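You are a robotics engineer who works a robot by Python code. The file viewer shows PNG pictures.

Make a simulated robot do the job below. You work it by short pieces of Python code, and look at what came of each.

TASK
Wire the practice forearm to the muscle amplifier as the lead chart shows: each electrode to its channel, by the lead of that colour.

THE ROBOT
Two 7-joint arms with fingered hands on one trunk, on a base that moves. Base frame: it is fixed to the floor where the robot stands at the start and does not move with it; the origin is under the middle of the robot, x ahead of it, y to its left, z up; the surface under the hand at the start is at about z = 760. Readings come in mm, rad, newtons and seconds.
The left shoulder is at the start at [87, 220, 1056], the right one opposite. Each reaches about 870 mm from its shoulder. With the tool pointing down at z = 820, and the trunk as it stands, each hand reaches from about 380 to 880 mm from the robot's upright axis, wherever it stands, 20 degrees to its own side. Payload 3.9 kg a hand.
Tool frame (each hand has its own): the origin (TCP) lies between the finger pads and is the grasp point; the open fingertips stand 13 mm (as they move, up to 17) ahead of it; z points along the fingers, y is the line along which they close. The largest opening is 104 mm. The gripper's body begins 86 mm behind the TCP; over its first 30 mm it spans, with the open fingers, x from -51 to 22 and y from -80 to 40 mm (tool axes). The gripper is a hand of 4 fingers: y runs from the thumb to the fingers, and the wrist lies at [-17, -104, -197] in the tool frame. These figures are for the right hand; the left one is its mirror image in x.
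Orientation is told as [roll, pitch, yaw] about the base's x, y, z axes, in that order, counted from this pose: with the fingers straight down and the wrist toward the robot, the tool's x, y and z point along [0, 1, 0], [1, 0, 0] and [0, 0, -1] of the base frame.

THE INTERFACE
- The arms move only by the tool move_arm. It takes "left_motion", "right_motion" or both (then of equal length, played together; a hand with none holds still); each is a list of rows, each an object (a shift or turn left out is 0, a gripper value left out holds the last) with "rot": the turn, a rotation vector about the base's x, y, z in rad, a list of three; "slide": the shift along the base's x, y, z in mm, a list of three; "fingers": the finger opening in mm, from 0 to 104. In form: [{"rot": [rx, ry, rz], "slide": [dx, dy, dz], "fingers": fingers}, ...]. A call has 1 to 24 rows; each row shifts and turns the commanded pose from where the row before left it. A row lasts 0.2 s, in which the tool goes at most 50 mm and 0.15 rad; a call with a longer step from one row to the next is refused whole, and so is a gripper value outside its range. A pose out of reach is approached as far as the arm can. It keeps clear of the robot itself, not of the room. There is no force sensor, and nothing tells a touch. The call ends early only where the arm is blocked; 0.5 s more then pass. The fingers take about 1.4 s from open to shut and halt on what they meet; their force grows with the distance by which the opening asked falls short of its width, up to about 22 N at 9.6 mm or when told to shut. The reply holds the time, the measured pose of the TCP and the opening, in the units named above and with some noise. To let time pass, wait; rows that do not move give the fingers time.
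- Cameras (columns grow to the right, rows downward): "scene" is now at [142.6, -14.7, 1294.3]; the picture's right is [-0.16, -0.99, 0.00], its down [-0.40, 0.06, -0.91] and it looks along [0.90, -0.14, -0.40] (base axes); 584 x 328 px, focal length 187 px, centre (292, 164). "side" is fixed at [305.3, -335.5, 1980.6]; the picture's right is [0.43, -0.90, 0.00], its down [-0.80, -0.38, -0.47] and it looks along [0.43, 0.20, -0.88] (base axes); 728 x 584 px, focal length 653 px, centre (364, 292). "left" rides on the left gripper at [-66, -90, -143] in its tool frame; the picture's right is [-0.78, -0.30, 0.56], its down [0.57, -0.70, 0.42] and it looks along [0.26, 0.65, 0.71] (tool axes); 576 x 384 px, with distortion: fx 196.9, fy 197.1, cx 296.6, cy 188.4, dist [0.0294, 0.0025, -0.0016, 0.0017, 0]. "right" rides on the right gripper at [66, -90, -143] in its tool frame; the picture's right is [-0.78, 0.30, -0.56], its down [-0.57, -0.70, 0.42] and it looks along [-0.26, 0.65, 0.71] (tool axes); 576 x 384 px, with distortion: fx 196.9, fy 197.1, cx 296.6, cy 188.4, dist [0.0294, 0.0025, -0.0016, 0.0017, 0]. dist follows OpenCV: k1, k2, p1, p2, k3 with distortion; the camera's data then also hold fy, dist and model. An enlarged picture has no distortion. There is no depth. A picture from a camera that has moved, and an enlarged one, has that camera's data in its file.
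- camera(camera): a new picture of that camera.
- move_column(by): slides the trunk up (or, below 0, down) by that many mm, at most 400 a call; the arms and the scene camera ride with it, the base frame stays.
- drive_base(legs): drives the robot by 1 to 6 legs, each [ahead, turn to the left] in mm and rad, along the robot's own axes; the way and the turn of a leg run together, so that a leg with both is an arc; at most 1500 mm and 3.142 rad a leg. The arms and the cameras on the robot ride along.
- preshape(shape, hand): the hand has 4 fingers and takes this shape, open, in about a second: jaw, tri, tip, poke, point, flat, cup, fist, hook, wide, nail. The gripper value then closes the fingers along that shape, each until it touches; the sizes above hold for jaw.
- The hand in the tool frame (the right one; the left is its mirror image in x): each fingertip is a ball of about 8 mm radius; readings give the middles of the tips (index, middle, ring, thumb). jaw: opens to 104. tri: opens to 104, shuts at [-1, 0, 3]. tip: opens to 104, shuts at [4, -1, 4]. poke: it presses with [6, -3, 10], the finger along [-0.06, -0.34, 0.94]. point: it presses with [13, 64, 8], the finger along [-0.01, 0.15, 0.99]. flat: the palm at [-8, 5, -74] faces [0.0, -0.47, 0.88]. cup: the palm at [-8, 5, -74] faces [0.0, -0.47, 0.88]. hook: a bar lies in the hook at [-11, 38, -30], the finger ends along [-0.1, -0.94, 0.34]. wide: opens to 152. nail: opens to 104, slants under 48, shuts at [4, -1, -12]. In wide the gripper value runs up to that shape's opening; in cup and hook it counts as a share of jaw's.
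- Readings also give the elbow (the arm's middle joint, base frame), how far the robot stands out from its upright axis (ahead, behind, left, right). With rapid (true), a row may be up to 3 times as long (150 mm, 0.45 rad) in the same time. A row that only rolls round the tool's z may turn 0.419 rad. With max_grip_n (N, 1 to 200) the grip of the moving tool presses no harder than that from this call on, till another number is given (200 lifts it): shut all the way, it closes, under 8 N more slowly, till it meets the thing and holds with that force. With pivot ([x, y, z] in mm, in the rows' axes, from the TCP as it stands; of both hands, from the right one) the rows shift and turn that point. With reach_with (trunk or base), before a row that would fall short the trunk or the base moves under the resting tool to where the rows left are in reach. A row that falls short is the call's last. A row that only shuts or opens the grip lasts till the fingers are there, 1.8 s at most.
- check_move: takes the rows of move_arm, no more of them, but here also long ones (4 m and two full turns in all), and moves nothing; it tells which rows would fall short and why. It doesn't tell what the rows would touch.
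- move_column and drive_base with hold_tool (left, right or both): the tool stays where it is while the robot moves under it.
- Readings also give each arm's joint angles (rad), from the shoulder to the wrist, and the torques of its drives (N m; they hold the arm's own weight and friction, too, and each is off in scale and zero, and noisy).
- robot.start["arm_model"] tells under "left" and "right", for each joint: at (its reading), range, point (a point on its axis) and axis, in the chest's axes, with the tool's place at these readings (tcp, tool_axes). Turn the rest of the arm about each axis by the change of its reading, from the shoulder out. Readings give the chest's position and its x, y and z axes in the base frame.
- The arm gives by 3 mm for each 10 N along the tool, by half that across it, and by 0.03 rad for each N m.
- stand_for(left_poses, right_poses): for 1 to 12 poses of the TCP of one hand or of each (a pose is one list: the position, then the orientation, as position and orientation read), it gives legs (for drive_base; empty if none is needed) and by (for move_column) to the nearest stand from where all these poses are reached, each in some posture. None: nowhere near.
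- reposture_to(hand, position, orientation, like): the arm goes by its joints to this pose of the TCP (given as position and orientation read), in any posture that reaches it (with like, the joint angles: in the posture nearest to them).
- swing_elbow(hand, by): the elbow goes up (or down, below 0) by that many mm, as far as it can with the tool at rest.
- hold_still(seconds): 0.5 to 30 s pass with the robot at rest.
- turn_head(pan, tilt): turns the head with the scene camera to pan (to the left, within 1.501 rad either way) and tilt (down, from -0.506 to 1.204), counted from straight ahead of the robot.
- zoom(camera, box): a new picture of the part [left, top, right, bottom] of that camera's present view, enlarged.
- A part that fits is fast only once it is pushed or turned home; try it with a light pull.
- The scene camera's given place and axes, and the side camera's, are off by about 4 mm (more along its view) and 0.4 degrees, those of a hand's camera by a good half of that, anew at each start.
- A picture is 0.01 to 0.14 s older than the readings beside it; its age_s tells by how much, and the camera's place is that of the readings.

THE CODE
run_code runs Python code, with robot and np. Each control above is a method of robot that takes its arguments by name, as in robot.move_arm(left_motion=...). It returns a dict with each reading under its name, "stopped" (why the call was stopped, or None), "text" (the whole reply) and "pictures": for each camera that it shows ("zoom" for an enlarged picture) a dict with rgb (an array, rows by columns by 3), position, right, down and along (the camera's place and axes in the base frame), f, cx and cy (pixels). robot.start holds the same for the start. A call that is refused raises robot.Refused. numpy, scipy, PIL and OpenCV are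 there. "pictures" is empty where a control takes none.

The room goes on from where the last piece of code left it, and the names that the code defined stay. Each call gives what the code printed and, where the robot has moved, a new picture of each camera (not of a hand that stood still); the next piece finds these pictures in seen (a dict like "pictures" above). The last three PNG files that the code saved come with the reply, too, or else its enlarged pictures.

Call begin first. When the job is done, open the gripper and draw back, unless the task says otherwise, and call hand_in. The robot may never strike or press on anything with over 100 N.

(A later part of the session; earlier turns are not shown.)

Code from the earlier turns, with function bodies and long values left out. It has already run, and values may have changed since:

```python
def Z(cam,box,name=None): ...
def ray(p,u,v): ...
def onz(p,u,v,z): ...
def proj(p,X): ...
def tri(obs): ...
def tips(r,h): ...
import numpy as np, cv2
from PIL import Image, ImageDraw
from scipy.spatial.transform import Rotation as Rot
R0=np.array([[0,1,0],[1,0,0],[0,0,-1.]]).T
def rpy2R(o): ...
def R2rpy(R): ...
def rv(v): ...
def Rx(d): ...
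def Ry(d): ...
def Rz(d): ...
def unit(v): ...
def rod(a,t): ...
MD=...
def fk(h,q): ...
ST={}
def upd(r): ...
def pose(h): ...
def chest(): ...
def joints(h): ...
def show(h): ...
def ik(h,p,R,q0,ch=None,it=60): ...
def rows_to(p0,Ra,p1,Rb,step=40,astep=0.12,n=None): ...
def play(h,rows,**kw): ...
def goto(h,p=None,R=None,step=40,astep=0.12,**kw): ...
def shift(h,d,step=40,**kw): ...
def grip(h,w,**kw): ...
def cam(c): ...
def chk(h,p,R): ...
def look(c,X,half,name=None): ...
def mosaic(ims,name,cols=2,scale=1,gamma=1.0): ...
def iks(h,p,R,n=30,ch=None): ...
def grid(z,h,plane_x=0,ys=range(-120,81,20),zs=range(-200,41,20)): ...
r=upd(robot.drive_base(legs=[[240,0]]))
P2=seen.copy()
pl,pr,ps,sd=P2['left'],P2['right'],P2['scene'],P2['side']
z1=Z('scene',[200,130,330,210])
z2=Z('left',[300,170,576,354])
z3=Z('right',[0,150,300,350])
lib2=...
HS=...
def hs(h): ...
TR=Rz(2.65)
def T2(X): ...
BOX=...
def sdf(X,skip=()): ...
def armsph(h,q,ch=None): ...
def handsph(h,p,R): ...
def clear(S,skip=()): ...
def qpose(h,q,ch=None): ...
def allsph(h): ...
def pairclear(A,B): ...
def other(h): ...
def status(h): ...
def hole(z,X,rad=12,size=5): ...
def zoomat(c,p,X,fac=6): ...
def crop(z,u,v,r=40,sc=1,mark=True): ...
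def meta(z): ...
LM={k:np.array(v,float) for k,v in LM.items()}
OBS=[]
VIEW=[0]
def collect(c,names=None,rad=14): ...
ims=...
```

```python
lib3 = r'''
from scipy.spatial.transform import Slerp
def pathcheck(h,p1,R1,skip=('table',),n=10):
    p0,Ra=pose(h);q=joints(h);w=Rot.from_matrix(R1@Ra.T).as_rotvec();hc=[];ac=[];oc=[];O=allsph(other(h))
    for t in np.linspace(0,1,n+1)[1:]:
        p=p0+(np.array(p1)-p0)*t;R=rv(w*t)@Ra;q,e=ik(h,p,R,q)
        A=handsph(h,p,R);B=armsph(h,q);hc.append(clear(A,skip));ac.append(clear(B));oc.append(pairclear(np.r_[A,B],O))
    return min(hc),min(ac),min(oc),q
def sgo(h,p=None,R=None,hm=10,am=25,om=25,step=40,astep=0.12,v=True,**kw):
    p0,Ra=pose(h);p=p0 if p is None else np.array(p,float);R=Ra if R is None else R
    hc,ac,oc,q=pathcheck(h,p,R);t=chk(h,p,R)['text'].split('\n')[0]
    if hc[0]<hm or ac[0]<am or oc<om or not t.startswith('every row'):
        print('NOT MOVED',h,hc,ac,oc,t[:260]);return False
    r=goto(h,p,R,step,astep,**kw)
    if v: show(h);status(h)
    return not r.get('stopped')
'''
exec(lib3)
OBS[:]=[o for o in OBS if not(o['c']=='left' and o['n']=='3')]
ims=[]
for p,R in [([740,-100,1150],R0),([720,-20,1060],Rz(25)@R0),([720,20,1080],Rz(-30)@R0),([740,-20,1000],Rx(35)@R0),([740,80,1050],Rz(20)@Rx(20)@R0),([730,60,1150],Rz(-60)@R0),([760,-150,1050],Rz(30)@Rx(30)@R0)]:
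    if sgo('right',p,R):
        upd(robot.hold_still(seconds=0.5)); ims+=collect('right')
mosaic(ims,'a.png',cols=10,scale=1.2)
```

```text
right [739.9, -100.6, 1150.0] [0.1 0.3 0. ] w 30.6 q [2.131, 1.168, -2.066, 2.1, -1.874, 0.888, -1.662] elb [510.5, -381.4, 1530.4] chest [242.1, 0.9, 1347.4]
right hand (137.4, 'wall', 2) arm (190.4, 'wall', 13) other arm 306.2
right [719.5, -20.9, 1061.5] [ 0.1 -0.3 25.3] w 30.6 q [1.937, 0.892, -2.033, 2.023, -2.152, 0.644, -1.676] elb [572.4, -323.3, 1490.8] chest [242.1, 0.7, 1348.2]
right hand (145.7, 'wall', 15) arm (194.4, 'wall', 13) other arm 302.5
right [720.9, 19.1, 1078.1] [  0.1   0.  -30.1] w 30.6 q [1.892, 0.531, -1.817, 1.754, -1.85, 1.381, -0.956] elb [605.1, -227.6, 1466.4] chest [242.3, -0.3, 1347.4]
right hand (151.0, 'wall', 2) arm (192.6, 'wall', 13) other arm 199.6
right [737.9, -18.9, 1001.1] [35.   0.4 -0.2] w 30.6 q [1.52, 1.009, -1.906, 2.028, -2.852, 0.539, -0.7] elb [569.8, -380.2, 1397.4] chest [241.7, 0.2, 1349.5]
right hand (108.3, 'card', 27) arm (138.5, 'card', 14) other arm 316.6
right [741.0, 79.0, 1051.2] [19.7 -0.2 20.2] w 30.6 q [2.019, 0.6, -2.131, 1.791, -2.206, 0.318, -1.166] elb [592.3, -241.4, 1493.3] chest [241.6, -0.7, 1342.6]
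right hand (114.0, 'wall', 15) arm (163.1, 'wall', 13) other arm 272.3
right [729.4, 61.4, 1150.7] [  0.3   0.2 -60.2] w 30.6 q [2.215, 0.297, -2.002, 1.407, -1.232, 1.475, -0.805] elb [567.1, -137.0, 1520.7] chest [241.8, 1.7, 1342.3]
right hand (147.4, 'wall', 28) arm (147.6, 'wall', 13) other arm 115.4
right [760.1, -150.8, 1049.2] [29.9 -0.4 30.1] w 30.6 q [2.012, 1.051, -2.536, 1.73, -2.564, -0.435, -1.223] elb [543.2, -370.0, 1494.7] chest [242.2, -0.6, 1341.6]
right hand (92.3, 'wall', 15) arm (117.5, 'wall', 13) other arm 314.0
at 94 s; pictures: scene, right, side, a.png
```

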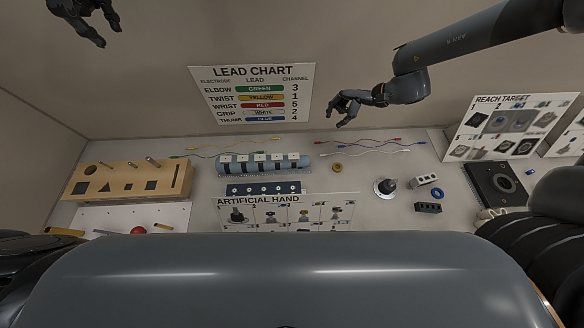

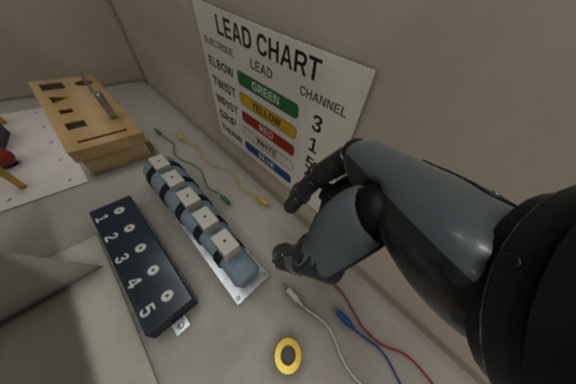

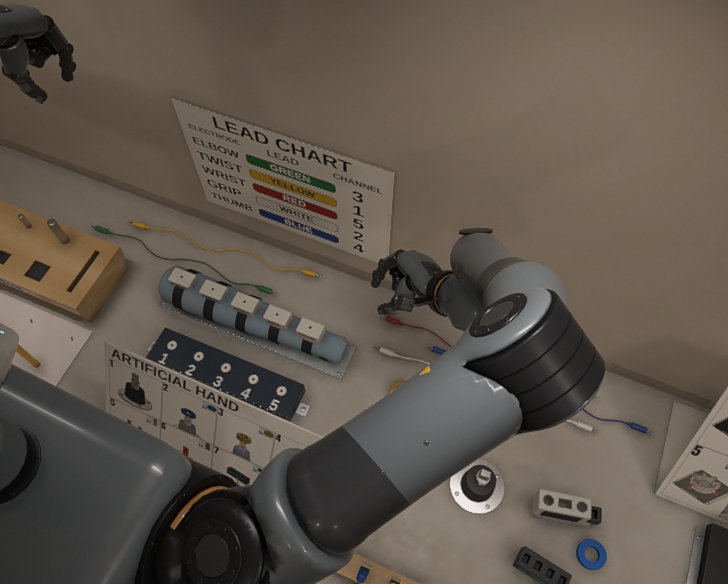

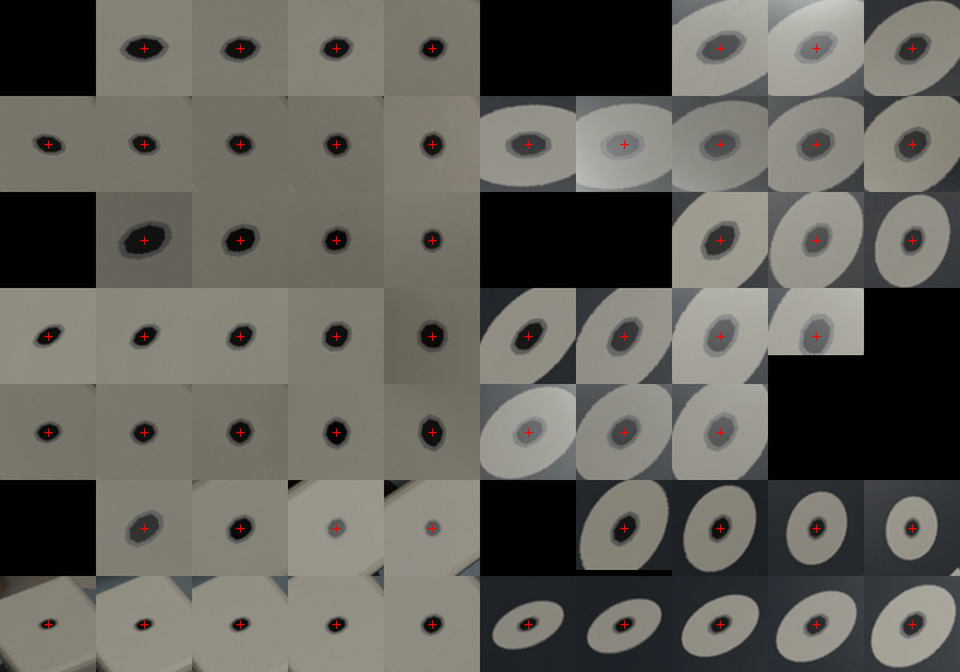

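```python
sgo('right',[720,-330,1150],R0)
ims=[]
for p,R in [([720,300,1150],R0),([720,230,1060],Rz(-25)@R0),([720,190,1080],Rz(30)@R0),([740,230,1000],Rx(-35)@R0),([740,130,1050],Rz(-20)@Rx(-20)@R0),([720,150,1150],Rz(60)@R0),([750,360,1050],Rz(-25)@Rx(-30)@R0)]:
    if sgo('left',p,R):
        upd(robot.hold_still(seconds=0.5)); ims+=collect('left')
ims+=collect('scene')
upd(robot.turn_head(pan=0.2,tilt=0.9)); upd(robot.hold_still(seconds=0.5)); ims+=collect('scene')
mosaic(ims,'a.png',cols=10,scale=1.2)
from scipy.optimize import least_squares
CN=['left','right','side','scene']
def corr(z,x):
    C=np.array([z['right'],z['down'],z['along']]).T
    U,_,Vt=np.linalg.svd(C);C=U@Vt
    C2=C@rv(x[3:6]);o=dict(z);o['position']=np.array(z['position'])+C@x[:3];o['right'],o['down'],o['along']=C2.T;return o
def bundle(OBS):
    names=list(LM);views=sorted({o['view'] for o in OBS})
    x0=np.r_[np.zeros(24),np.concatenate([LM[n] for n in names]),np.zeros(6*len(views))]
    def f(x,full=False):
        r=[]
        for o in OBS:
            ci=CN.index(o['c']);vi=views.index(o['view']);X=x[24+3*names.index(o['n']):][:3]
            z=corr(o['z'],x[6*ci:6*ci+6]+x[54+6*vi:60+6*vi]*(o['c']!='side'))
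            r+=list((proj(z,X)-o['uv'])/0.5)
        if full: return np.array(r).reshape(-1,2)*0.5
        for ci,(a,b) in enumerate([(2.5,.004),(2.5,.004),(5,.007),(5,.007)]): r+=list(x[6*ci:6*ci+3]/a)+list(x[6*ci+3:6*ci+6]/b)
        for vi in range(len(views)): r+=list(x[54+6*vi:57+6*vi]/0.6)+list(x[57+6*vi:60+6*vi]/0.0015)
        return np.array(r)
    sol=least_squares(f,x0,loss='soft_l1',f_scale=3,x_scale=np.r_[np.tile([1,1,1,.002,.002,.002],4),np.ones(30),np.tile([1,1,1,.002,.002,.002],len(views))])
    x=sol.x;print('rms px',np.sqrt((f(x,True)**2).mean()),np.abs(f(x,True)).max())
    return {c:x[6*i:6*i+6] for i,c in enumerate(CN)},{n:x[24+3*i:27+3*i] for i,n in enumerate(names)},x[54:].reshape(-1,6)
CC,LM2,VV=bundle(OBS)
for c in CC: print(c,CC[c][:3],np.degrees(CC[c][3:]))
for n in LM2: print(n,LM2[n],T2(LM2[n]))
print(VV[:,:3].std(0),np.degrees(VV[:,3:].std(0)))
```

```text
NOT MOVED right (100.3, 'wall', 15) (138.9, 'wall', 13) 305.5 right hand would fall short: row 2, 3, 4, 5, 6, 7 (row 2: joint 3, 5 at its end (1 is at the shoulder); short by 26.0 mm and 0.087 rad; another posture of the arm reaches the last pose; with reach_with the robot looks for a place from which the rows are in rea
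left [720.4, 300.2, 1150.2] [0.  0.2 0. ] w 26.8 q [-0.037, 1.185, 0.024, 2.44, 0.846, -1.395, 0.782] elb [333.8, 489.8, 1232.5] chest [242.4, -0.6, 1341.7]
left hand (138.8, 'wall', 10) arm (235.3, 'card', 10) other arm 314.8
left [719.0, 230.3, 1060.1] [  0.1   0.  -24.8] w 26.8 q [0.003, 1.124, -0.288, 2.368, 0.799, -1.112, 0.44] elb [341.2, 480.7, 1210.3] chest [242.2, -0.7, 1341.6]
left hand (132.4, 'wall', 15) arm (163.6, 'card', 11) other arm 314.7
left [721.3, 188.5, 1080.0] [ 0.3 -0.1 29.6] w 26.8 q [0.311, 0.749, -0.66, 2.339, 0.159, -1.899, 1.393] elb [421.6, 400.1, 1138.2] chest [242.7, -1.1, 1341.9]
left hand (141.9, 'wall', 2) arm (100.5, 'card', 8) other arm 252.5
left [738.8, 229.7, 999.8] [-35.3  -0.1   0.1] w 26.8 q [-0.169, 0.955, -0.213, 2.14, 1.004, -0.749, 0.674] elb [294.7, 455.3, 1169.6] chest [242.1, -0.9, 1341.8]
left hand (122.0, 'wall', 10) arm (119.9, 'card', 12) other arm 314.8
left [740.5, 131.5, 1050.6] [-19.9   0.2 -19.9] w 26.8 q [0.204, 0.96, -0.476, 2.243, 0.883, -1.049, 0.663] elb [390.4, 450.1, 1174.5] chest [241.9, -0.4, 1341.8]
left hand (107.1, 'wall', 15) arm (136.9, 'card', 10) other arm 233.0
left [720.5, 148.2, 1150.8] [ 0.   0.1 59.6] w 26.8 q [1.297, 1.059, -1.276, 2.335, 1.143, -2.019, 2.512] elb [555.5, 404.4, 1356.0] chest [242.7, -1.1, 1341.5]
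left hand (151.7, 'wall', 4) arm (241.1, 'wall', 14) other arm 221.5
left [748.3, 359.3, 1051.4] [-30.2   0.1 -25.2] w 26.8 q [0.866, 1.655, -1.232, 1.67, 2.585, -0.754, -0.599] elb [404.3, 500.3, 1391.9] chest [241.5, -0.9, 1348.5]
left hand (79.5, 'wall', 15) arm (135.0, 'wall', 13) other arm 311.9
rms px 2.7863229516142964 49.69043038703657
left [-0.39  0.2  -2.61] [0.12 0.09 0.12]
right [ 0.4  -0.51  4.61] [-0.05  0.15  0.  ]
side [1.21 0.38 1.89] [ 0.   -0.08 -0.22]
scene [4.16 2.   0.77] [-0.28  0.61  0.37]
elbow [720.61 260.32 859.28] [731.87 226.72 859.28]
twist [723.75 190.45 859.25] [731.78 156.78 859.25]
wrist [726.89 120.58 859.26] [731.69  86.85 859.26]
grip [730.04  50.73 859.23] [731.6   16.92 859.23]
thumb [733.21 -19.11 859.21] [731.54 -52.99 859.21]
1 [605.18 225.16 797.29] [614.95 196.94 797.29]
2 [607.92 165.27 797.3 ] [614.91 136.99 797.3 ]
3 [610.58 105.35 797.39] [614.8   77.01 797.39]
4 [613.29  45.49 797.31] [614.74  17.09 797.31]
5 [615.99 -14.37 797.35] [614.67 -42.84 797.35]
[0.38 0.33 0.27] [0.05 0.07 0.04]
at 113 s; pictures: scene, left, side, a.png
```

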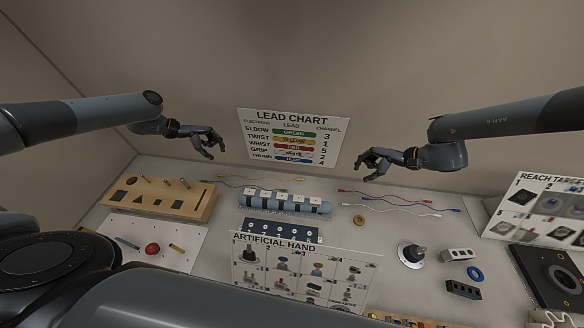

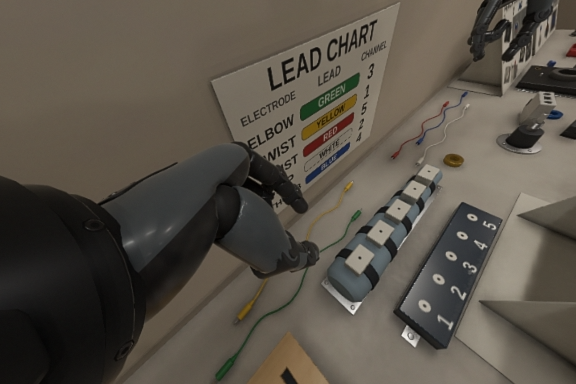

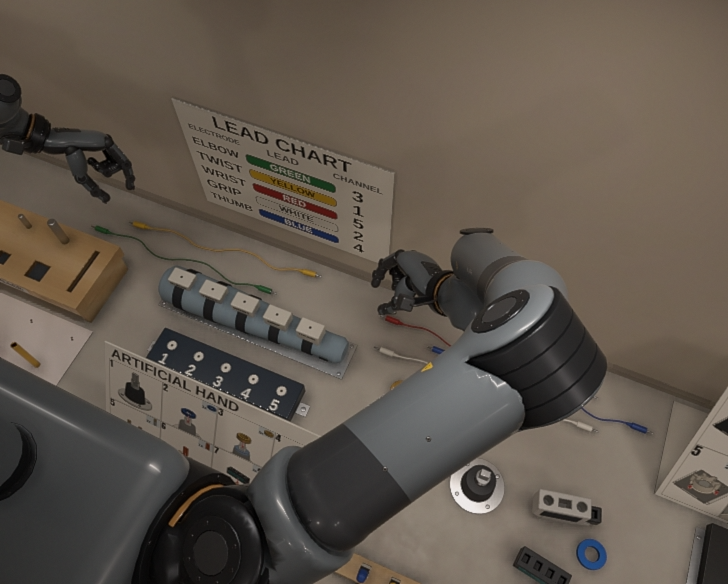

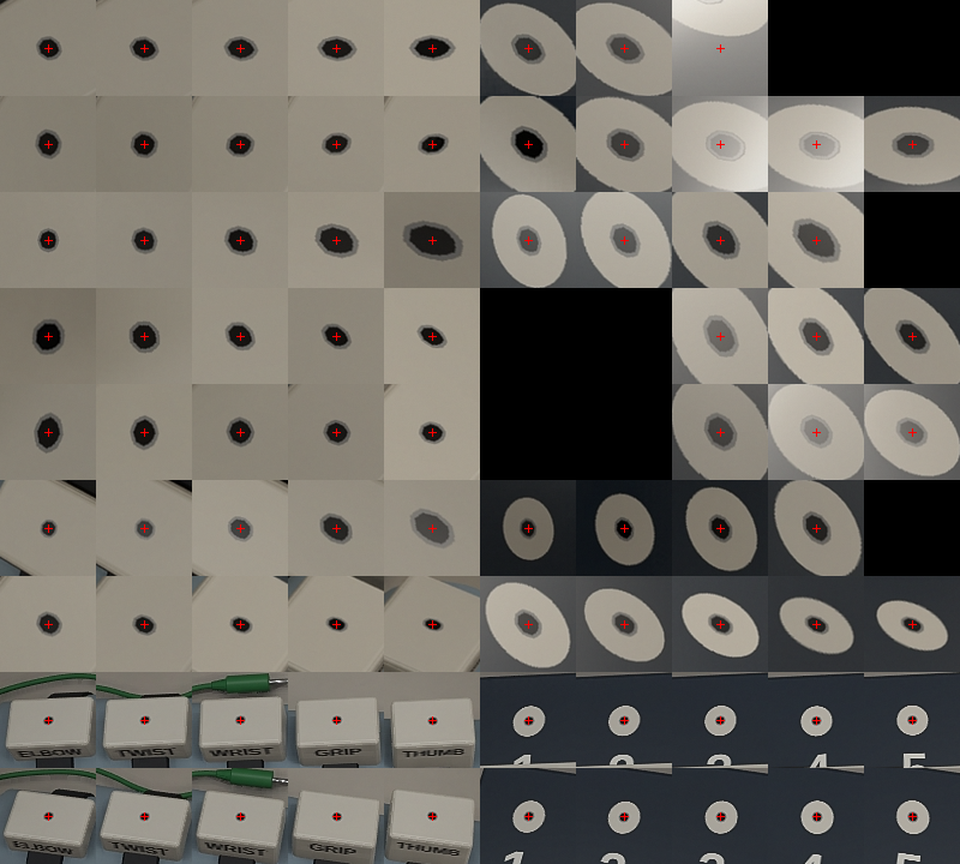

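```python
LM=LM2
vs=sorted({o['view'] for o in OBS})
OBS=[o for o in OBS if np.linalg.norm(proj(corr(o['z'],CC[o['c']]+VV[vs.index(o['view'])]),LM[o['n']])-o['uv'])<6]
CC,LM,VV=bundle(OBS)
for c in CC: print(c,CC[c][:3],np.degrees(CC[c][3:]))
for n in LM: print(n,LM[n])
def cam(c): return corr(robot.camera(camera=c)['pictures'][c],CC[c])
def Z(c,box,name=None):
    z=corr(robot.zoom(camera=c,box=[float(b) for b in box])['pictures']['zoom'],CC[c])
    if name: Image.fromarray(z['rgb']).save(name)
    return z
BOX=[b for b in BOX if b[0]!='strut']+[('strut',(500,-170,760),(555,150,830)),('strut2',(500,-170,760),(540,150,930))]
X=np.array([788,-152,766.])
zz=[zoomat(c,cam(c),X) for c in ('right','side','scene','left')]
mosaic(zz,'a.png',gamma=0.7)
```

```text
rms px 0.2566180703201356 3.0110650522270817
left [-0.53  0.26 -2.47] [0.13 0.11 0.13]
right [ 0.34 -0.34  4.63] [-0.05  0.16  0.02]
side [1.27 0.46 2.12] [ 0.   -0.08 -0.21]
scene [4.3  2.01 0.91] [-0.29  0.6   0.38]
elbow [720.64 260.3  859.19]
twist [723.77 190.43 859.15]
wrist [726.89 120.56 859.17]
grip [730.    50.7  859.18]
thumb [733.14 -19.13 859.2 ]
1 [605.2  225.17 797.19]
2 [607.92 165.27 797.21]
3 [610.63 105.38 797.28]
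4 [613.29  45.5  797.24]
5 [615.97 -14.36 797.3 ]
at 113 s; pictures: a.png
```

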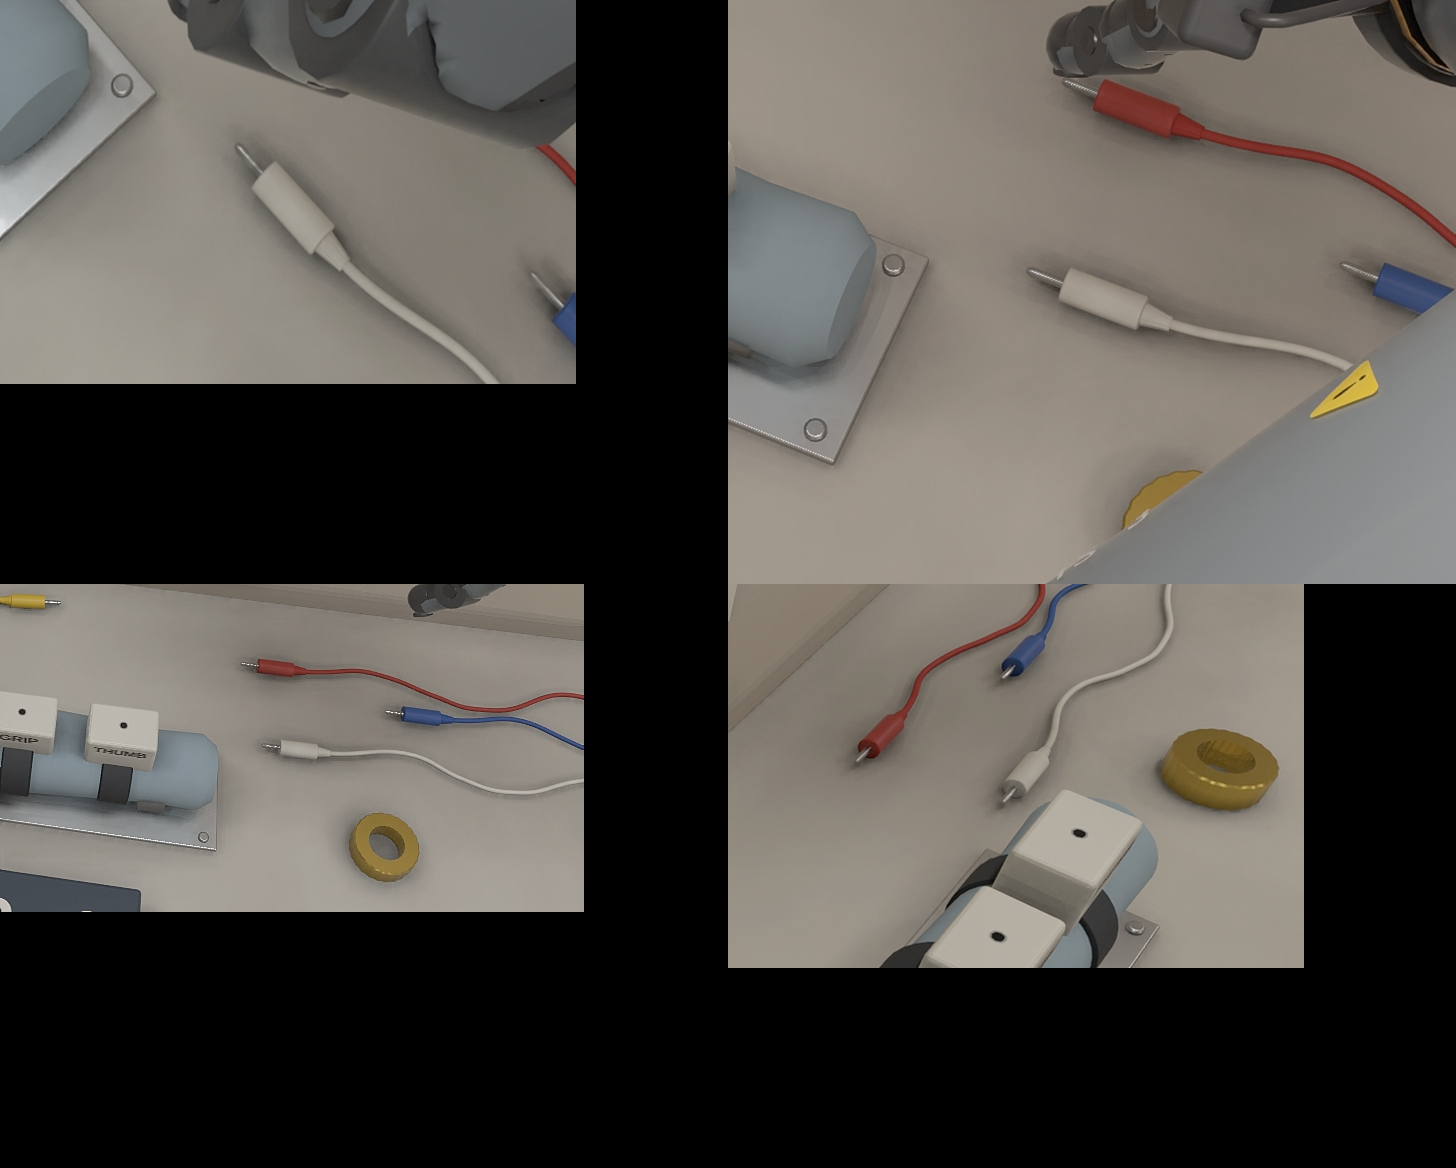

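```python
def T(pts):
    off=[(0,0),(728,0),(0,584),(728,584)]
    return tri([(zz[i],p[0]-off[i][0],p[1]-off[i][1]) for i,p in enumerate(pts) if p])
tip=T([(236,145),(1027,270),(261,746),(1003,803)]);print(tip)
fr=T([(264,175),(1066,283),(281,748),(1016,789)]);print(fr)
bk=T([(324,240),(1142,313),(318,751),None]);print(bk)
en=T([(346,267),(1171,324),(331,753),(1049,747)]);print(en)
print([np.linalg.norm(a[0]-tip[0]) for a in (fr,bk,en)])
print('red tip',T([None,(1063,81),(242,664),(853,765)]))
print('blue tip',T([(531,273),(1341,264),(385,712),(1001,681)]))
print('dia',np.hypot(1072-1060,268-298)/zz[1]['f']*((fr[0]-zz[1]['position'])@zz[1]['along']))
print('plate corner',T([(157,94),(929,260),None,None]),T([None,(833,462),(216,849),(1159,927)]))
```

```text
(array([ 785.26, -128.84,  765.72]), [0.43, 0.7, 0.06, 0.26])
(array([ 786.02, -142.91,  766.24]), [0.57, 1.07, 0.86, 1.05])
(array([ 786.81, -170.73,  770.28]), [0.05, 0.12, 0.14])
(array([ 787.79, -180.86,  768.14]), [0.5, 0.35, 0.47, 0.38])
[np.float64(14.100583059088207), np.float64(42.16548064634816), np.float64(52.141423662297846)]
red tip (array([ 856.05, -110.28,  763.31]), [0.71, 1.08, 0.77])
blue tip (array([ 833.39, -223.05,  764.41]), [0.41, 0.78, 0.56, 0.88])
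dia 10.818319659588047
plate corner (array([774.56, -98.  , 766.83]), [0.07, 0.07]) (array([ 697.63, -100.17,  762.68]), [0.12, 0.8, 0.92])
at 113 s; pictures: none, as the robot has not moved
```

```python
for h in('right','left'):
    for k in range(2):
        grip(h,22);grip(h,11);upd(robot.hold_still(seconds=0.5));print(h,ST[h+'_grip_width'],ST[h+'_fingertips'])
lib4=r'''
def pframe(h):
    m=1 if h=='right' else -1
    I=np.array([8.5*m,13.5,4]);Tm=np.array([0,-13.5,2.5]);c=(I+Tm)/2;e2=unit(I-Tm);e3=unit(np.array([0,0,1])-e2*e2[2]);e1=np.cross(e2,e3)*m
    return c,e1,e2,e3
def axis_t(h,s,th):
    c,e1,e2,e3=pframe(h);t=np.radians(th);return s*np.cos(t)*e1+np.sin(t)*e3
def frameR(a_t,b_t,a_w,b_w):
    b_t=unit(b_t-a_t*(a_t@b_t));b_w=unit(b_w-a_w*(a_w@b_w))
    return np.array([a_w,b_w,np.cross(a_w,b_w)]).T@np.array([a_t,b_t,np.cross(a_t,b_t)])
def pickpose(h,s,th,X,az):
    c,e1,e2,e3=pframe(h);a=axis_t(h,s,th);aw=np.array([np.cos(np.radians(az)),np.sin(np.radians(az)),0])
    for sg in(1,-1):
        R=frameR(a,e2,aw,sg*np.cross([0,0,1],aw))
        if (R@e3)[2]<0: return np.array(X)-R@c,R
WR={'right':np.array([-17,-104,-197.]),'left':np.array([17,-104,-197.])}
def inspose(h,a_t,tip_t,X,waz):
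    # pin straight down, wrist toward azimuth waz (deg), pin tip at X
    R=frameR(unit(a_t),WR[h]-tip_t,np.array([0,0,-1.]),np.array([np.cos(np.radians(waz)),np.sin(np.radians(waz)),0]))
    return np.array(X)-R@tip_t,R
'''
exec(lib4)
for s_,th in[(1,30),(1,35),(1,40),(1,45),(-1,45),(-1,50),(-1,55),(-1,60)]:
    p,R=pickpose('right',s_,th,[787,-157,768.5],90*s_);A=handsph('right',p,R);hh=A[:,2]-A[:,3]-760
    o=np.argsort(hh)[:6];print(s_,th,[(int(i),round(hh[i],1)) for i in o],'wrist',p+R@WR['right'])
def plugs(names): return np.array([np.r_[LM[n]+[0,0,z],r] for n in names for z,r in((6,6),(14,6),(23,6),(33,4),(42,2.5))])
for s_,th in[(1,40),(-1,50),(1,60),(1,75)]:
    c=pframe('right')[0];a=axis_t('right',s_,th)
    for n in('grip','3'):
        out=[]
        for waz in range(-180,0,15):
            p,R=inspose('right',a,c+30*a,LM[n]-[0,0,14],waz);A=handsph('right',p,R)
            k=[i for i in range(len(A)) if i not in(0,16)]
            out.append((waz,clear(A[k])[:2],pairclear(A,plugs([m for m in LM if m!=n]))))
        print(s_,th,n,out)
```

```text
right 11.5 [[8.3, 12.0, 4.1], [-11.4, -3.5, -45.6], [-30.3, -7.2, -54.0], [-0.1, -14.1, 3.5]]
right 11.2 [[8.4, 11.5, 3.5], [-10.9, -4.1, -46.4], [-30.3, -7.2, -54.0], [0.0, -14.6, 3.6]]
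left 9.8 [[-8.1, 12.5, 5.2], [11.1, -3.7, -46.3], [29.7, -7.0, -54.0], [-0.3, -14.4, 2.3]]
left 11.9 [[-8.5, 13.4, 4.6], [10.7, -3.7, -45.9], [29.7, -7.0, -54.0], [-0.7, -14.6, 3.0]]
1 30 [(0, np.float64(-0.2)), (16, np.float64(0.3)), (1, np.float64(8.2)), (13, np.float64(12.5)), (17, np.float64(12.8)), (8, np.float64(17.1))] wrist [ 670.97 -244.7   942.32]
1 35 [(0, np.float64(-0.1)), (16, np.float64(0.4)), (13, np.float64(7.2)), (1, np.float64(7.5)), (17, np.float64(12.4)), (12, np.float64(13.4))] wrist [ 670.97 -259.51  934.02]
1 40 [(0, np.float64(-0.0)), (16, np.float64(0.5)), (13, np.float64(1.8)), (1, np.float64(6.8)), (12, np.float64(8.9)), (8, np.float64(10.3))] wrist [ 670.97 -273.55  924.45]
1 45 [(13, np.float64(-3.6)), (0, np.float64(0.0)), (16, np.float64(0.6)), (12, np.float64(4.3)), (1, np.float64(6.1)), (8, np.float64(6.7))] wrist [ 670.97 -286.7   913.7 ]
-1 45 [(16, np.float64(-0.5)), (0, np.float64(-0.4)), (17, np.float64(6.4)), (1, np.float64(8.9)), (18, np.float64(15.8)), (19, np.float64(21.0))] wrist [670.97 -11.8  898.2 ]
-1 50 [(16, np.float64(-0.5)), (0, np.float64(-0.4)), (17, np.float64(5.3)), (1, np.float64(8.4)), (18, np.float64(13.5)), (28, np.float64(14.8))] wrist [670.97  -1.05 885.05]
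-1 55 [(28, np.float64(-0.5)), (16, np.float64(-0.5)), (0, np.float64(-0.3)), (17, np.float64(4.1)), (1, np.float64(7.7)), (18, np.float64(11.2))] wrist [670.97   8.52 871.01]
-1 60 [(28, np.float64(-15.9)), (16, np.float64(-0.5)), (0, np.float64(-0.3)), (17, np.float64(3.0)), (1, np.float64(7.0)), (18, np.float64(8.7))] wrist [670.97  16.82 856.2 ]
1 40 grip [(-180, (-34.6, 'card'), 15.8), (-165, (-30.3, 'card'), 18.9), (-150, (-14.8, 'strut2'), 25.7), (-135, (5.2, 'strut2'), 28.2), (-120, (12.0, 'electrodes'), 15.8), (-105, (12.0, 'electrodes'), 3.9), (-90, (12.0, 'electrodes'), -0.6), (-75, (12.0, 'electrodes'), -4.4), (-60, (12.1, 'electrodes'), 7.8), (-45, (3.5, 'wall'), 23.8), (-30, (-29.2, 'wall'), 14.5), (-15, (-50.8, 'wall'), 10.1)]
1 40 3 [(-180, (-73.3, 'card'), 7.8), (-165, (-71.7, 'card'), 9.8), (-150, (-61.4, 'card'), 17.5), (-135, (-81.2, 'card'), 18.9), (-120, (-62.0, 'card'), 10.1), (-105, (-39.8, 'strut2'), -3.1), (-90, (-4.3, 'strut'), -8.1), (-75, (11.1, 'amp'), -2.4), (-60, (3.4, 'arm'), 5.7), (-45, (-18.4, 'arm'), -17.7), (-30, (-20.7, 'electrodes'), -23.1), (-15, (-7.4, 'arm'), -22.9)]
-1 50 grip [(-180, (-4.7, 'card'), 15.0), (-165, (-1.1, 'card'), 4.1), (-150, (8.5, 'electrodes'), -4.1), (-135, (8.5, 'electrodes'), -3.1), (-120, (8.8, 'electrodes'), -0.1), (-105, (14.0, 'electrodes'), 1.9), (-90, (13.7, 'electrodes'), 16.9), (-75, (13.5, 'electrodes'), 14.9), (-60, (13.5, 'electrodes'), 17.5), (-45, (13.5, 'electrodes'), 25.1), (-30, (-4.0, 'wall'), 24.0), (-15, (-22.3, 'wall'), 17.5)]
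-1 50 3 [(-180, (-61.6, 'card'), 7.0), (-165, (-64.2, 'card'), -0.5), (-150, (-78.8, 'card'), -6.8), (-135, (-78.7, 'card'), -5.4), (-120, (-45.9, 'card'), -8.2), (-105, (-7.0, 'card'), -0.3), (-90, (0.7, 'arm'), 10.7), (-75, (-4.1, 'arm'), 6.4), (-60, (-10.2, 'arm'), 7.8), (-45, (-11.0, 'arm'), -2.0), (-30, (-7.3, 'electrodes'), -17.3), (-15, (-6.5, 'electrodes'), -14.8)]
1 60 grip [(-180, (2.2, 'card'), 28.5), (-165, (5.7, 'card'), 24.4), (-150, (14.5, 'strut2'), 23.0), (-135, (16.0, 'electrodes'), 26.1), (-120, (16.0, 'electrodes'), 22.1), (-105, (16.0, 'electrodes'), 12.6), (-90, (16.0, 'electrodes'), 9.0), (-75, (16.0, 'electrodes'), 13.8), (-60, (16.0, 'electrodes'), 21.0), (-45, (16.2, 'electrodes'), 30.3), (-30, (1.7, 'wall'), 40.9), (-15, (-15.8, 'wall'), 33.2)]
1 60 3 [(-180, (-67.4, 'card'), 21.1), (-165, (-70.9, 'card'), 14.9), (-150, (-84.9, 'card'), 13.2), (-135, (-73.6, 'card'), 16.8), (-120, (-57.8, 'card'), 15.1), (-105, (-33.6, 'card'), 4.6), (-90, (-11.9, 'strut2'), 0.0), (-75, (15.1, 'amp'), 6.0), (-60, (15.1, 'amp'), 16.9), (-45, (15.1, 'amp'), 21.6), (-30, (15.1, 'amp'), -11.4), (-15, (15.1, 'amp'), 9.0)]
1 75 grip [(-180, (17.4, 'electrodes'), 38.0), (-165, (17.4, 'electrodes'), 38.5), (-150, (17.4, 'electrodes'), 31.4), (-135, (17.4, 'electrodes'), 26.7), (-120, (17.4, 'electrodes'), 25.8), (-105, (17.4, 'electrodes'), 20.8), (-90, (17.4, 'electrodes'), 16.7), (-75, (17.4, 'electrodes'), 18.5), (-60, (17.4, 'electrodes'), 25.2), (-45, (17.6, 'electrodes'), 31.6), (-30, (17.8, 'electrodes'), 33.4), (-15, (9.6, 'wall'), 38.5)]
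1 75 3 [(-180, (-86.8, 'card'), 29.4), (-165, (-85.2, 'card'), 29.9), (-150, (-73.5, 'card'), 22.4), (-135, (-54.0, 'card'), 17.2), (-120, (-62.0, 'card'), 16.2), (-105, (-39.1, 'card'), 12.9), (-90, (-15.4, 'strut2'), 8.4), (-75, (9.8, 'strut2'), 10.4), (-60, (16.5, 'amp'), 17.7), (-45, (16.5, 'amp'), 24.2), (-30, (16.5, 'amp'), 26.0), (-15, (16.5, 'amp'), 18.2)]
at 123 s; pictures: scene, right, left, side
```

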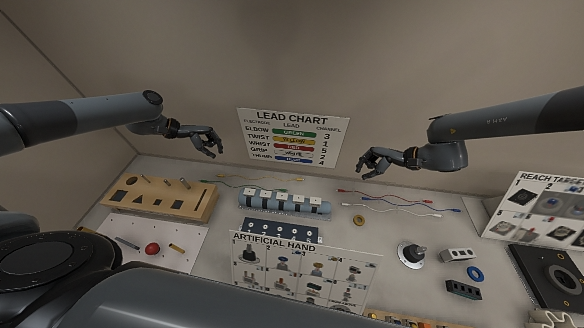

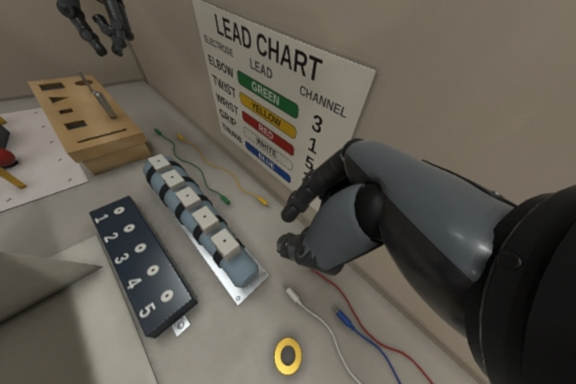

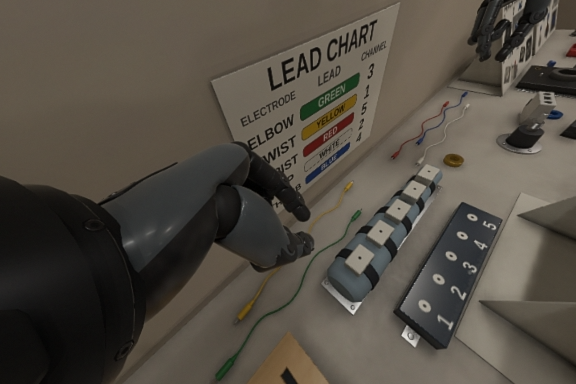

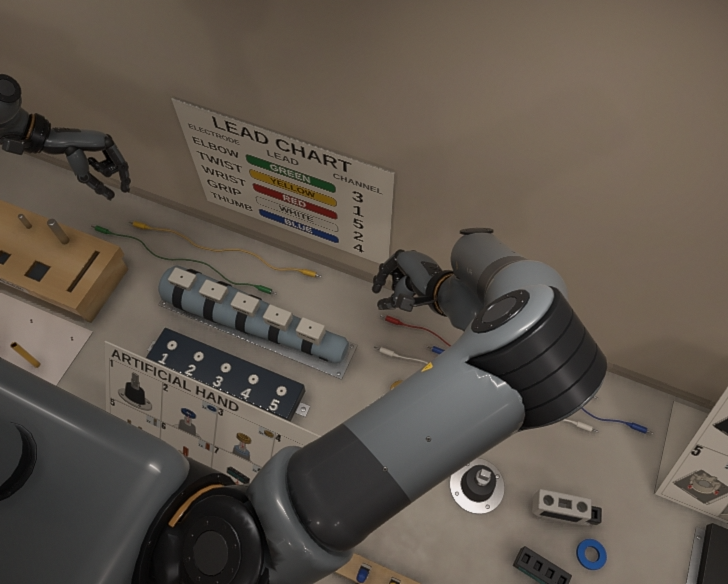

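```python
def best(h,p,R,n=24,ch=None,top=6):
    out=[];m=MD[h]
    for q in iks(h,p,R,n,ch):
        mg=float(np.minimum(q-m['rng'][:,0],m['rng'][:,1]-q).min());c=clear(armsph(h,q,ch));out.append((min(mg,0.5)+min(c[0],80)/200,mg,c,q))
    out.sort(key=lambda t:-t[0]);res=[]
    for o in out:
        if all(np.abs(o[3]-r[3]).max()>0.5 for r in res): res.append(o)
    return res[:top]
def pb(name,h,p,R,**k):
    print(name,p,np.degrees(R2rpy(R)))
    for sc,mg,c,q in best(h,p,R,**k): print('   ',q,'margin %.2f'%mg,c,'elbow',fk(h,q)[2][3]+chest()[0])
pb('pick white','right',*pickpose('right',1,35,[786.5,-159,768.5],93))
c=pframe('right')[0];a=axis_t('right',1,35)
for waz in(-135,-120,-100): pb('ins grip %d'%waz,'right',*inspose('right',a,c+30*a,LM['grip']-[0,0,14],waz))
c=pframe('left')[0];a=axis_t('left',1,70)
for waz in(70,50): pb('ins 2 %d'%waz,'left',*inspose('left',a,c+30*a,LM['2']-[0,0,14],waz))
pb('ins 5','left',*inspose('left',a,c+30*a,LM['5']-[0,0,14],60))
```

```text
pick white [ 785.32 -164.21  768.78] [ 34.4    7.52 -13.1 ]
    [ 0.73  0.83 -1.55  1.07 -1.96 -0.03 -1.98] margin 0.90 (64.2, 'knob', 13) elbow [ 503.07 -393.3  1201.65]
    [ 0.34  0.74 -1.15  1.25  0.   -0.17  1.93] margin 1.08 (53.1, 'card', 11) elbow [ 422.49 -390.6  1137.55]
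    [ 0.21  0.63 -0.89  1.32  0.37 -0.3   1.33] margin 1.04 (30.3, 'card', 11) elbow [ 394.58 -371.9  1113.25]
    [ 0.07  0.37 -0.47  1.34  0.55 -0.51  0.73] margin 0.77 (5.8, 'card', 10) elbow [ 359.57 -313.97 1077.54]
    [ 1.2  -0.33  2.31  1.18 -0.3  -0.93 -1.11] margin 0.07 (83.7, 'card', 8) elbow [ 554.91 -105.46 1214.98]
    [ 0.78  0.83 -1.53  1.19 -2.83  0.11 -1.09] margin 0.03 (95.3, 'knob', 14) elbow [ 513.36 -391.94 1212.75]
ins grip -135 [729.98  49.23 880.32] [-53.44 -15.96  92.14]
    [ 0.88  0.66 -1.83  1.45 -1.38 -0.62  1.67] margin 0.73 (19.0, 'strut2', 14) elbow [ 539.42 -346.31 1202.09]
    [ 1.11  0.6  -1.96  1.79  2.29  0.82 -1.87] margin 0.57 (-2.9, 'card', 13) elbow [ 580.73 -315.98 1248.66]
    [ 0.47  0.65 -1.27  1.46 -1.85 -0.26  1.7 ] margin 1.01 (-3.3, 'card', 10) elbow [ 456.33 -365.24 1137.81]
    [ 0.48  0.69 -1.21  1.78  2.44  0.29 -2.6 ] margin 0.40 (-3.8, 'card', 9) elbow [ 459.   -372.95 1144.92]
    [-0.14  0.2  -0.69  1.76  0.74 -0.32 -1.65] margin 0.60 (-61.7, 'card', 11) elbow [ 291.27 -261.15 1062.2 ]
    [-0.01  0.35 -0.85  1.49 -0.77  0.09  0.04] margin 0.75 (-78.1, 'card', 10) elbow [ 329.29 -300.08 1069.93]
ins grip -120 [730.36  49.27 880.32] [-53.44 -15.96 107.14]
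    [ 0.91  0.71 -1.7   1.4  -2.12 -0.43  2.3 ] margin 0.70 (72.1, 'card', 10) elbow [ 545.02 -354.55 1217.56]
    [ 0.37  0.66 -1.23  1.69  0.68  0.07 -1.02] margin 0.83 (-45.6, 'card', 10) elbow [ 430.11 -371.49 1127.36]
    [-0.01  0.31 -0.62  1.73  1.29 -0.56 -2.07] margin 0.71 (-47.7, 'card', 10) elbow [ 333.54 -293.64 1068.52]
    [ 0.19  0.51 -0.98  1.43 -0.66  0.3   0.1 ] margin 0.92 (-48.6, 'card', 10) elbow [ 387.71 -340.44 1094.11]
    [ 0.32  0.62 -1.2   1.58  0.11  0.14 -0.51] margin 0.93 (-50.0, 'card', 10) elbow [ 417.26 -363.26 1116.31]
    [ 0.06  0.35 -0.71  1.36 -1.16  0.49  0.37] margin 0.75 (-52.2, 'card', 10) elbow [ 353.31 -303.7  1073.34]
ins grip -100 [730.83  49.48 880.32] [-53.44 -15.96 127.14]
    [ 0.89  0.71 -1.81  1.47  0.57  0.53 -0.6 ] margin 0.76 (36.2, 'card', 10) elbow [ 538.92 -357.47 1211.18]
    [ 0.52  0.62 -1.29  1.28 -0.35  0.61 -0.02] margin 1.03 (24.1, 'card', 9) elbow [ 471.52 -354.99 1141.24]
    [ 0.27  0.4  -0.77  1.16 -1.06  0.86  0.29] margin 0.80 (-2.3, 'card', 9) elbow [ 415.71 -311.13 1091.45]
    [ 1.34  0.5  -2.37  1.54  1.38  0.84 -0.99] margin 0.19 (54.4, 'strut2', 13) elbow [ 606.83 -279.61 1292.62]
    [ 0.05 -0.16 -0.09  1.51  1.11 -1.38 -2.45] margin 0.24 (-44.6, 'card', 8) elbow [ 355.26 -172.93 1066.28]
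    [ 0.1  -0.31  0.29  1.16 -2.21  1.48  0.26] margin 0.09 (-71.7, 'card', 8) elbow [ 366.49 -140.37 1075.77]
ins 2 70 [610.7  163.94 817.58] [  18.35   -8.63 -127.95]
    [ 0.57  1.06 -1.47  1.42 -0.74  0.84  0.53] margin 1.10 (65.0, 'wood', 13) elbow [ 450.14  448.87 1221.39]
    [ 0.2   0.87 -0.83  1.35 -1.27  1.13  0.72] margin 0.88 (61.5, 'wood', 13) elbow [ 385.49  428.25 1155.51]
    [ 0.14  0.87 -0.7   1.74  1.67 -1.15 -2.02] margin 0.78 (59.5, 'card', 11) elbow [ 372.87  430.6  1154.  ]
    [ 1.14  0.99 -2.31  1.57  0.14  0.63 -0.02] margin 0.26 (86.0, 'wood', 13) elbow [ 537.84  414.04 1297.58]
    [-0.09  0.37 -0.22  1.71  1.19 -1.62 -2.08] margin 0.38 (13.7, 'card', 10) elbow [ 314.59  321.86 1075.95]
    [ 1.34 -0.37  2.42  1.36 -1.09 -1.64  2.89] margin 0.03 (88.5, 'electrodes', 14) elbow [ 559.42   84.18 1243.26]
ins 2 50 [610.08 163.07 817.58] [  18.35   -8.63 -147.95]
    [ 0.35  0.84 -0.87  1.61  1.73 -1.35 -2.23] margin 0.66 (75.0, 'card', 10) elbow [ 425.51  417.5  1162.36]
    [ 0.81  0.95 -1.72  1.29 -0.71  1.03  0.35] margin 0.84 (62.0, 'electrodes', 13) elbow [ 503.64  418.69 1235.14]
    [ 0.29  0.74 -0.77  1.2  -1.47  1.44  0.55] margin 0.56 (54.5, 'electrodes', 13) elbow [ 416.02  398.15 1139.7 ]
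    [ 0.1   0.38 -0.17  1.21 -2.06  1.79  0.49] margin 0.21 (54.0, 'card', 8) elbow [ 371.25  324.   1082.77]
ins 5 [618.48 -16.15 817.67] [  18.35   -8.63 -137.95]
    [ 0.78  0.66 -1.42  1.6   1.88 -0.78 -1.86] margin 0.91 (68.7, 'card', 8) elbow [ 526.74  351.52 1188.92]
    [ 1.11  0.59 -2.09  1.37 -0.18  0.58  0.41] margin 0.47 (59.6, 'electrodes', 13) elbow [ 578.6   317.98 1244.54]
    [ 0.63  0.59 -1.33  1.22 -1.15  0.93  0.87] margin 0.99 (42.5, 'electrodes', 13) elbow [ 497.18  342.8  1152.95]
    [ 0.29  0.36 -0.71  1.19 -1.76  1.29  0.91] margin 0.72 (-17.2, 'card', 7) elbow [ 422.12  301.23 1090.26]
    [ 0.02 -0.36 -0.1   1.46  0.46 -1.81 -2.28] margin 0.05 (-36.3, 'card', 8) elbow [ 347.54  119.94 1080.07]
at 123 s; pictures: none, as the robot has not moved
```

```python
lib5=r'''
def jpath(h,q1,n=16):
    q0=joints(h);O=allsph(other(h));hc=[];ac=[];oc=[]
    for t in np.linspace(0,1,n+1):
        q=q0+(q1-q0)*t;A=handsph(h,*qpose(h,q));B=armsph(h,q);hc.append(clear(A));ac.append(clear(B));oc.append(pairclear(np.r_[A,B],O))
    return min(hc),min(ac),min(oc)
def repo(h,p,R,like,m=50):
    q,e=ik(h,p,R,like);c=jpath(h,q);print('repo',q,round(e,4),c)
    if e>2e-3 or c[0][0]<m or c[1][0]<m or c[2]<m: print('NOT MOVED');return False
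    r=upd(robot.reposture_to(hand=h,position=[float(x) for x in p],orientation=[float(x) for x in R2rpy(R)],like=[float(x) for x in q]));show(h);status(h);return True
def mgo(h,p=None,R=None,chunk=60,achunk=0.3,am=25,hm=8,om=20,step=30,astep=0.1,skip=('table',),**kw):
    # monitored move in chunks, checking the real arm posture after each
    p0,Ra=pose(h);p=p0 if p is None else np.array(p,float);R=Ra if R is None else R
    hc,ac,oc,q=pathcheck(h,p,R,skip);t=chk(h,p,R)['text'].split('\n')[0]
    if hc[0]<hm or oc<om or not t.startswith('every row'):
        print('NOT MOVED',h,hc,ac,oc,t[:260]);return False
    w=Rot.from_matrix(R@Ra.T).as_rotvec();n=int(max(1,np.ceil(np.linalg.norm(p-p0)/chunk),np.ceil(np.linalg.norm(w)/achunk)))
    for k in range(1,n+1):
        pk=p0+(p-p0)*k/n;Rk=rv(w*k/n)@Ra
        for tr in range(3):
            hc,ac,oc,q=pathcheck(h,pk,Rk,skip,n=3)
            if ac[0]>=am+15 or ac[1] not in('card','strut2','cardlow','rack'): break
            e0=ST[h+'_elbow'][2];upd(robot.swing_elbow(hand=h,by=35));print('  elbow up',e0,'->',ST[h+'_elbow'][2],ac)
            if ST[h+'_elbow'][2]<e0+5: break
        hc,ac,oc,q=pathcheck(h,pk,Rk,skip,n=3)
        if ac[0]<am or oc<om: print('HALT',k,n,hc,ac,oc);show(h);return False
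        r=play(h,rows_to(np.zeros(3),np.eye(3),(p-p0)/n,rv(w/n),step,astep),**kw)
        if r.get('stopped') or np.linalg.norm(pose(h)[0]-pk)>8: print('OFF PATH',pose(h)[0]-pk);show(h);status(h);return False
    show(h);status(h);return True
'''
exec(lib5)
pp,Rp=pickpose('right',1,35,[786.5,-159,768.5],93)
sgo('right',[700,-150,1150])
repo('right',[700,-180,1120],Rp,[0.8,1.3,-1.2,2.0,2.0,-0.6,0.3])
```

```text
NOT MOVED right (97.5, 'wall', 15) (124.6, 'wall', 13) 309.9 right hand would fall short: row 2, 3 (row 2: joint 3, 5 at its end (1 is at the shoulder); short by 14.0 mm and 0.0 rad; another posture of the arm reaches the last pose; with reach_with the robot looks for a place from which the rows are in reach)
repo [ 0.68  1.86 -1.18  2.48  0.57 -0.48  2.02] 0.1993 ((79.1, 'wall', 0), (116.7, 'wall', 13), 311.9)
NOT MOVED
at 123 s; pictures: scene, side
```

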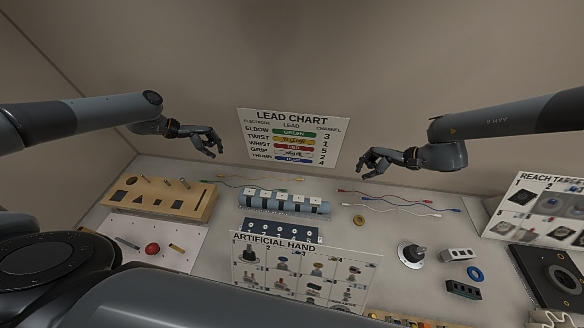

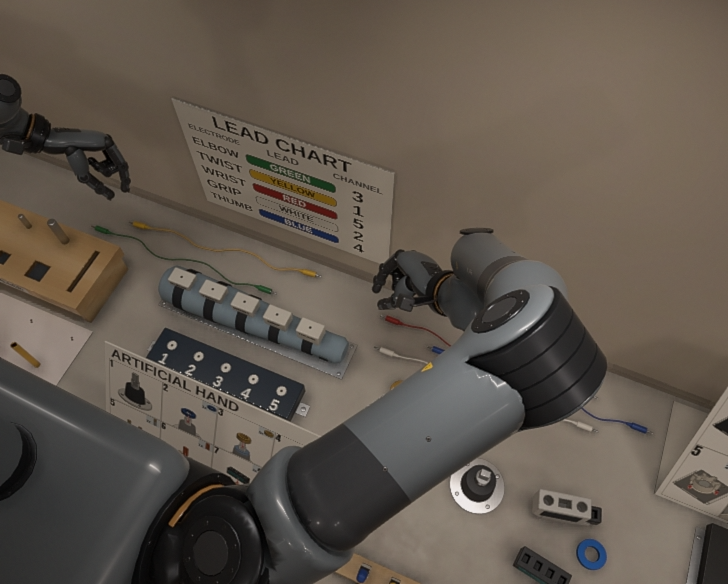

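```python
for p in ([760,-180,1000],[740,-180,980]):
    for like in ([0.9,1.2,-1.5,1.9,0.3,-0.3,2.0],[0.5,1.2,-1.0,2.0,0.8,-0.5,1.4],[1.3,1.2,-1.9,1.9,0.0,-0.3,2.3]):
        q,e=ik('right',p,Rp,like);print(p,q,round(e,4),jpath('right',q))
```

```text
[760, -180, 1000] [ 0.73  1.45 -1.42  2.12  0.25 -0.42  2.15] 0.0 ((77.5, 'wall', 0), (93.4, 'card', 13), 311.9)
[760, -180, 1000] [ 0.28  1.29 -0.87  2.14  0.51 -0.6   1.69] 0.0 ((61.4, 'wall', 0), (87.7, 'card', 13), 311.9)
[760, -180, 1000] [ 1.08  1.47 -1.83  2.07 -0.02 -0.33  2.51] 0.0001 ((82.6, 'card', 28), (108.0, 'card', 13), 311.9)
[740, -180, 980] [ 0.6   1.44 -1.36  2.12  0.13 -0.42  2.19] 0.0 ((69.0, 'card', 28), (73.0, 'card', 13), 311.9)
[740, -180, 980] [ 0.19  1.28 -0.86  2.15  0.4  -0.57  1.73] 0.0 ((78.3, 'wall', 0), (62.2, 'card', 13), 311.9)
[740, -180, 980] [ 0.95  1.46 -1.76  2.07 -0.14 -0.35  2.57] 0.0 ((59.2, 'card', 28), (90.8, 'card', 13), 311.9)
at 123 s; pictures: none, as the robot has not moved
```

```python
upd(robot.move_column(by=100))
repo('right',[750,-190,1100],Rp,[0.9,1.45,-1.6,2.1,0.15,-0.4,2.2])
upd(robot.move_column(by=-100)); show('right'); status('right'); status('left')
```

```text
repo [ 0.82  1.51 -1.56  2.12  0.12 -0.36  2.29] 0.0 ((85.2, 'wall', 16), (115.6, 'wall', 13), 311.9)
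right [750.1, -191.1, 1100.2] [ 34.4   7.7 -13.3] w 11.3 q [0.784, 1.496, -1.52, 2.117, 0.145, -0.372, 2.26] elb [417.8, -498.8, 1445.8] chest [241.9, 0.4, 1452.1]
right hand (131.8, 'wall', 2) arm (175.6, 'card', 13) other arm 318.2
right [749.3, -190.4, 1002.2] [ 34.4   7.5 -13.2] w 11.3 q [0.819, 1.504, -1.555, 2.122, 0.131, -0.368, 2.281] elb [422.1, -497.5, 1347.4] chest [240.6, 0.6, 1350.9]
right hand (132.6, 'wall', 2) arm (99.9, 'card', 13) other arm 318.1
left hand (79.1, 'wall', 15) arm (136.2, 'wall', 13) other arm 318.1
at 131 s; pictures: scene, right, side
```

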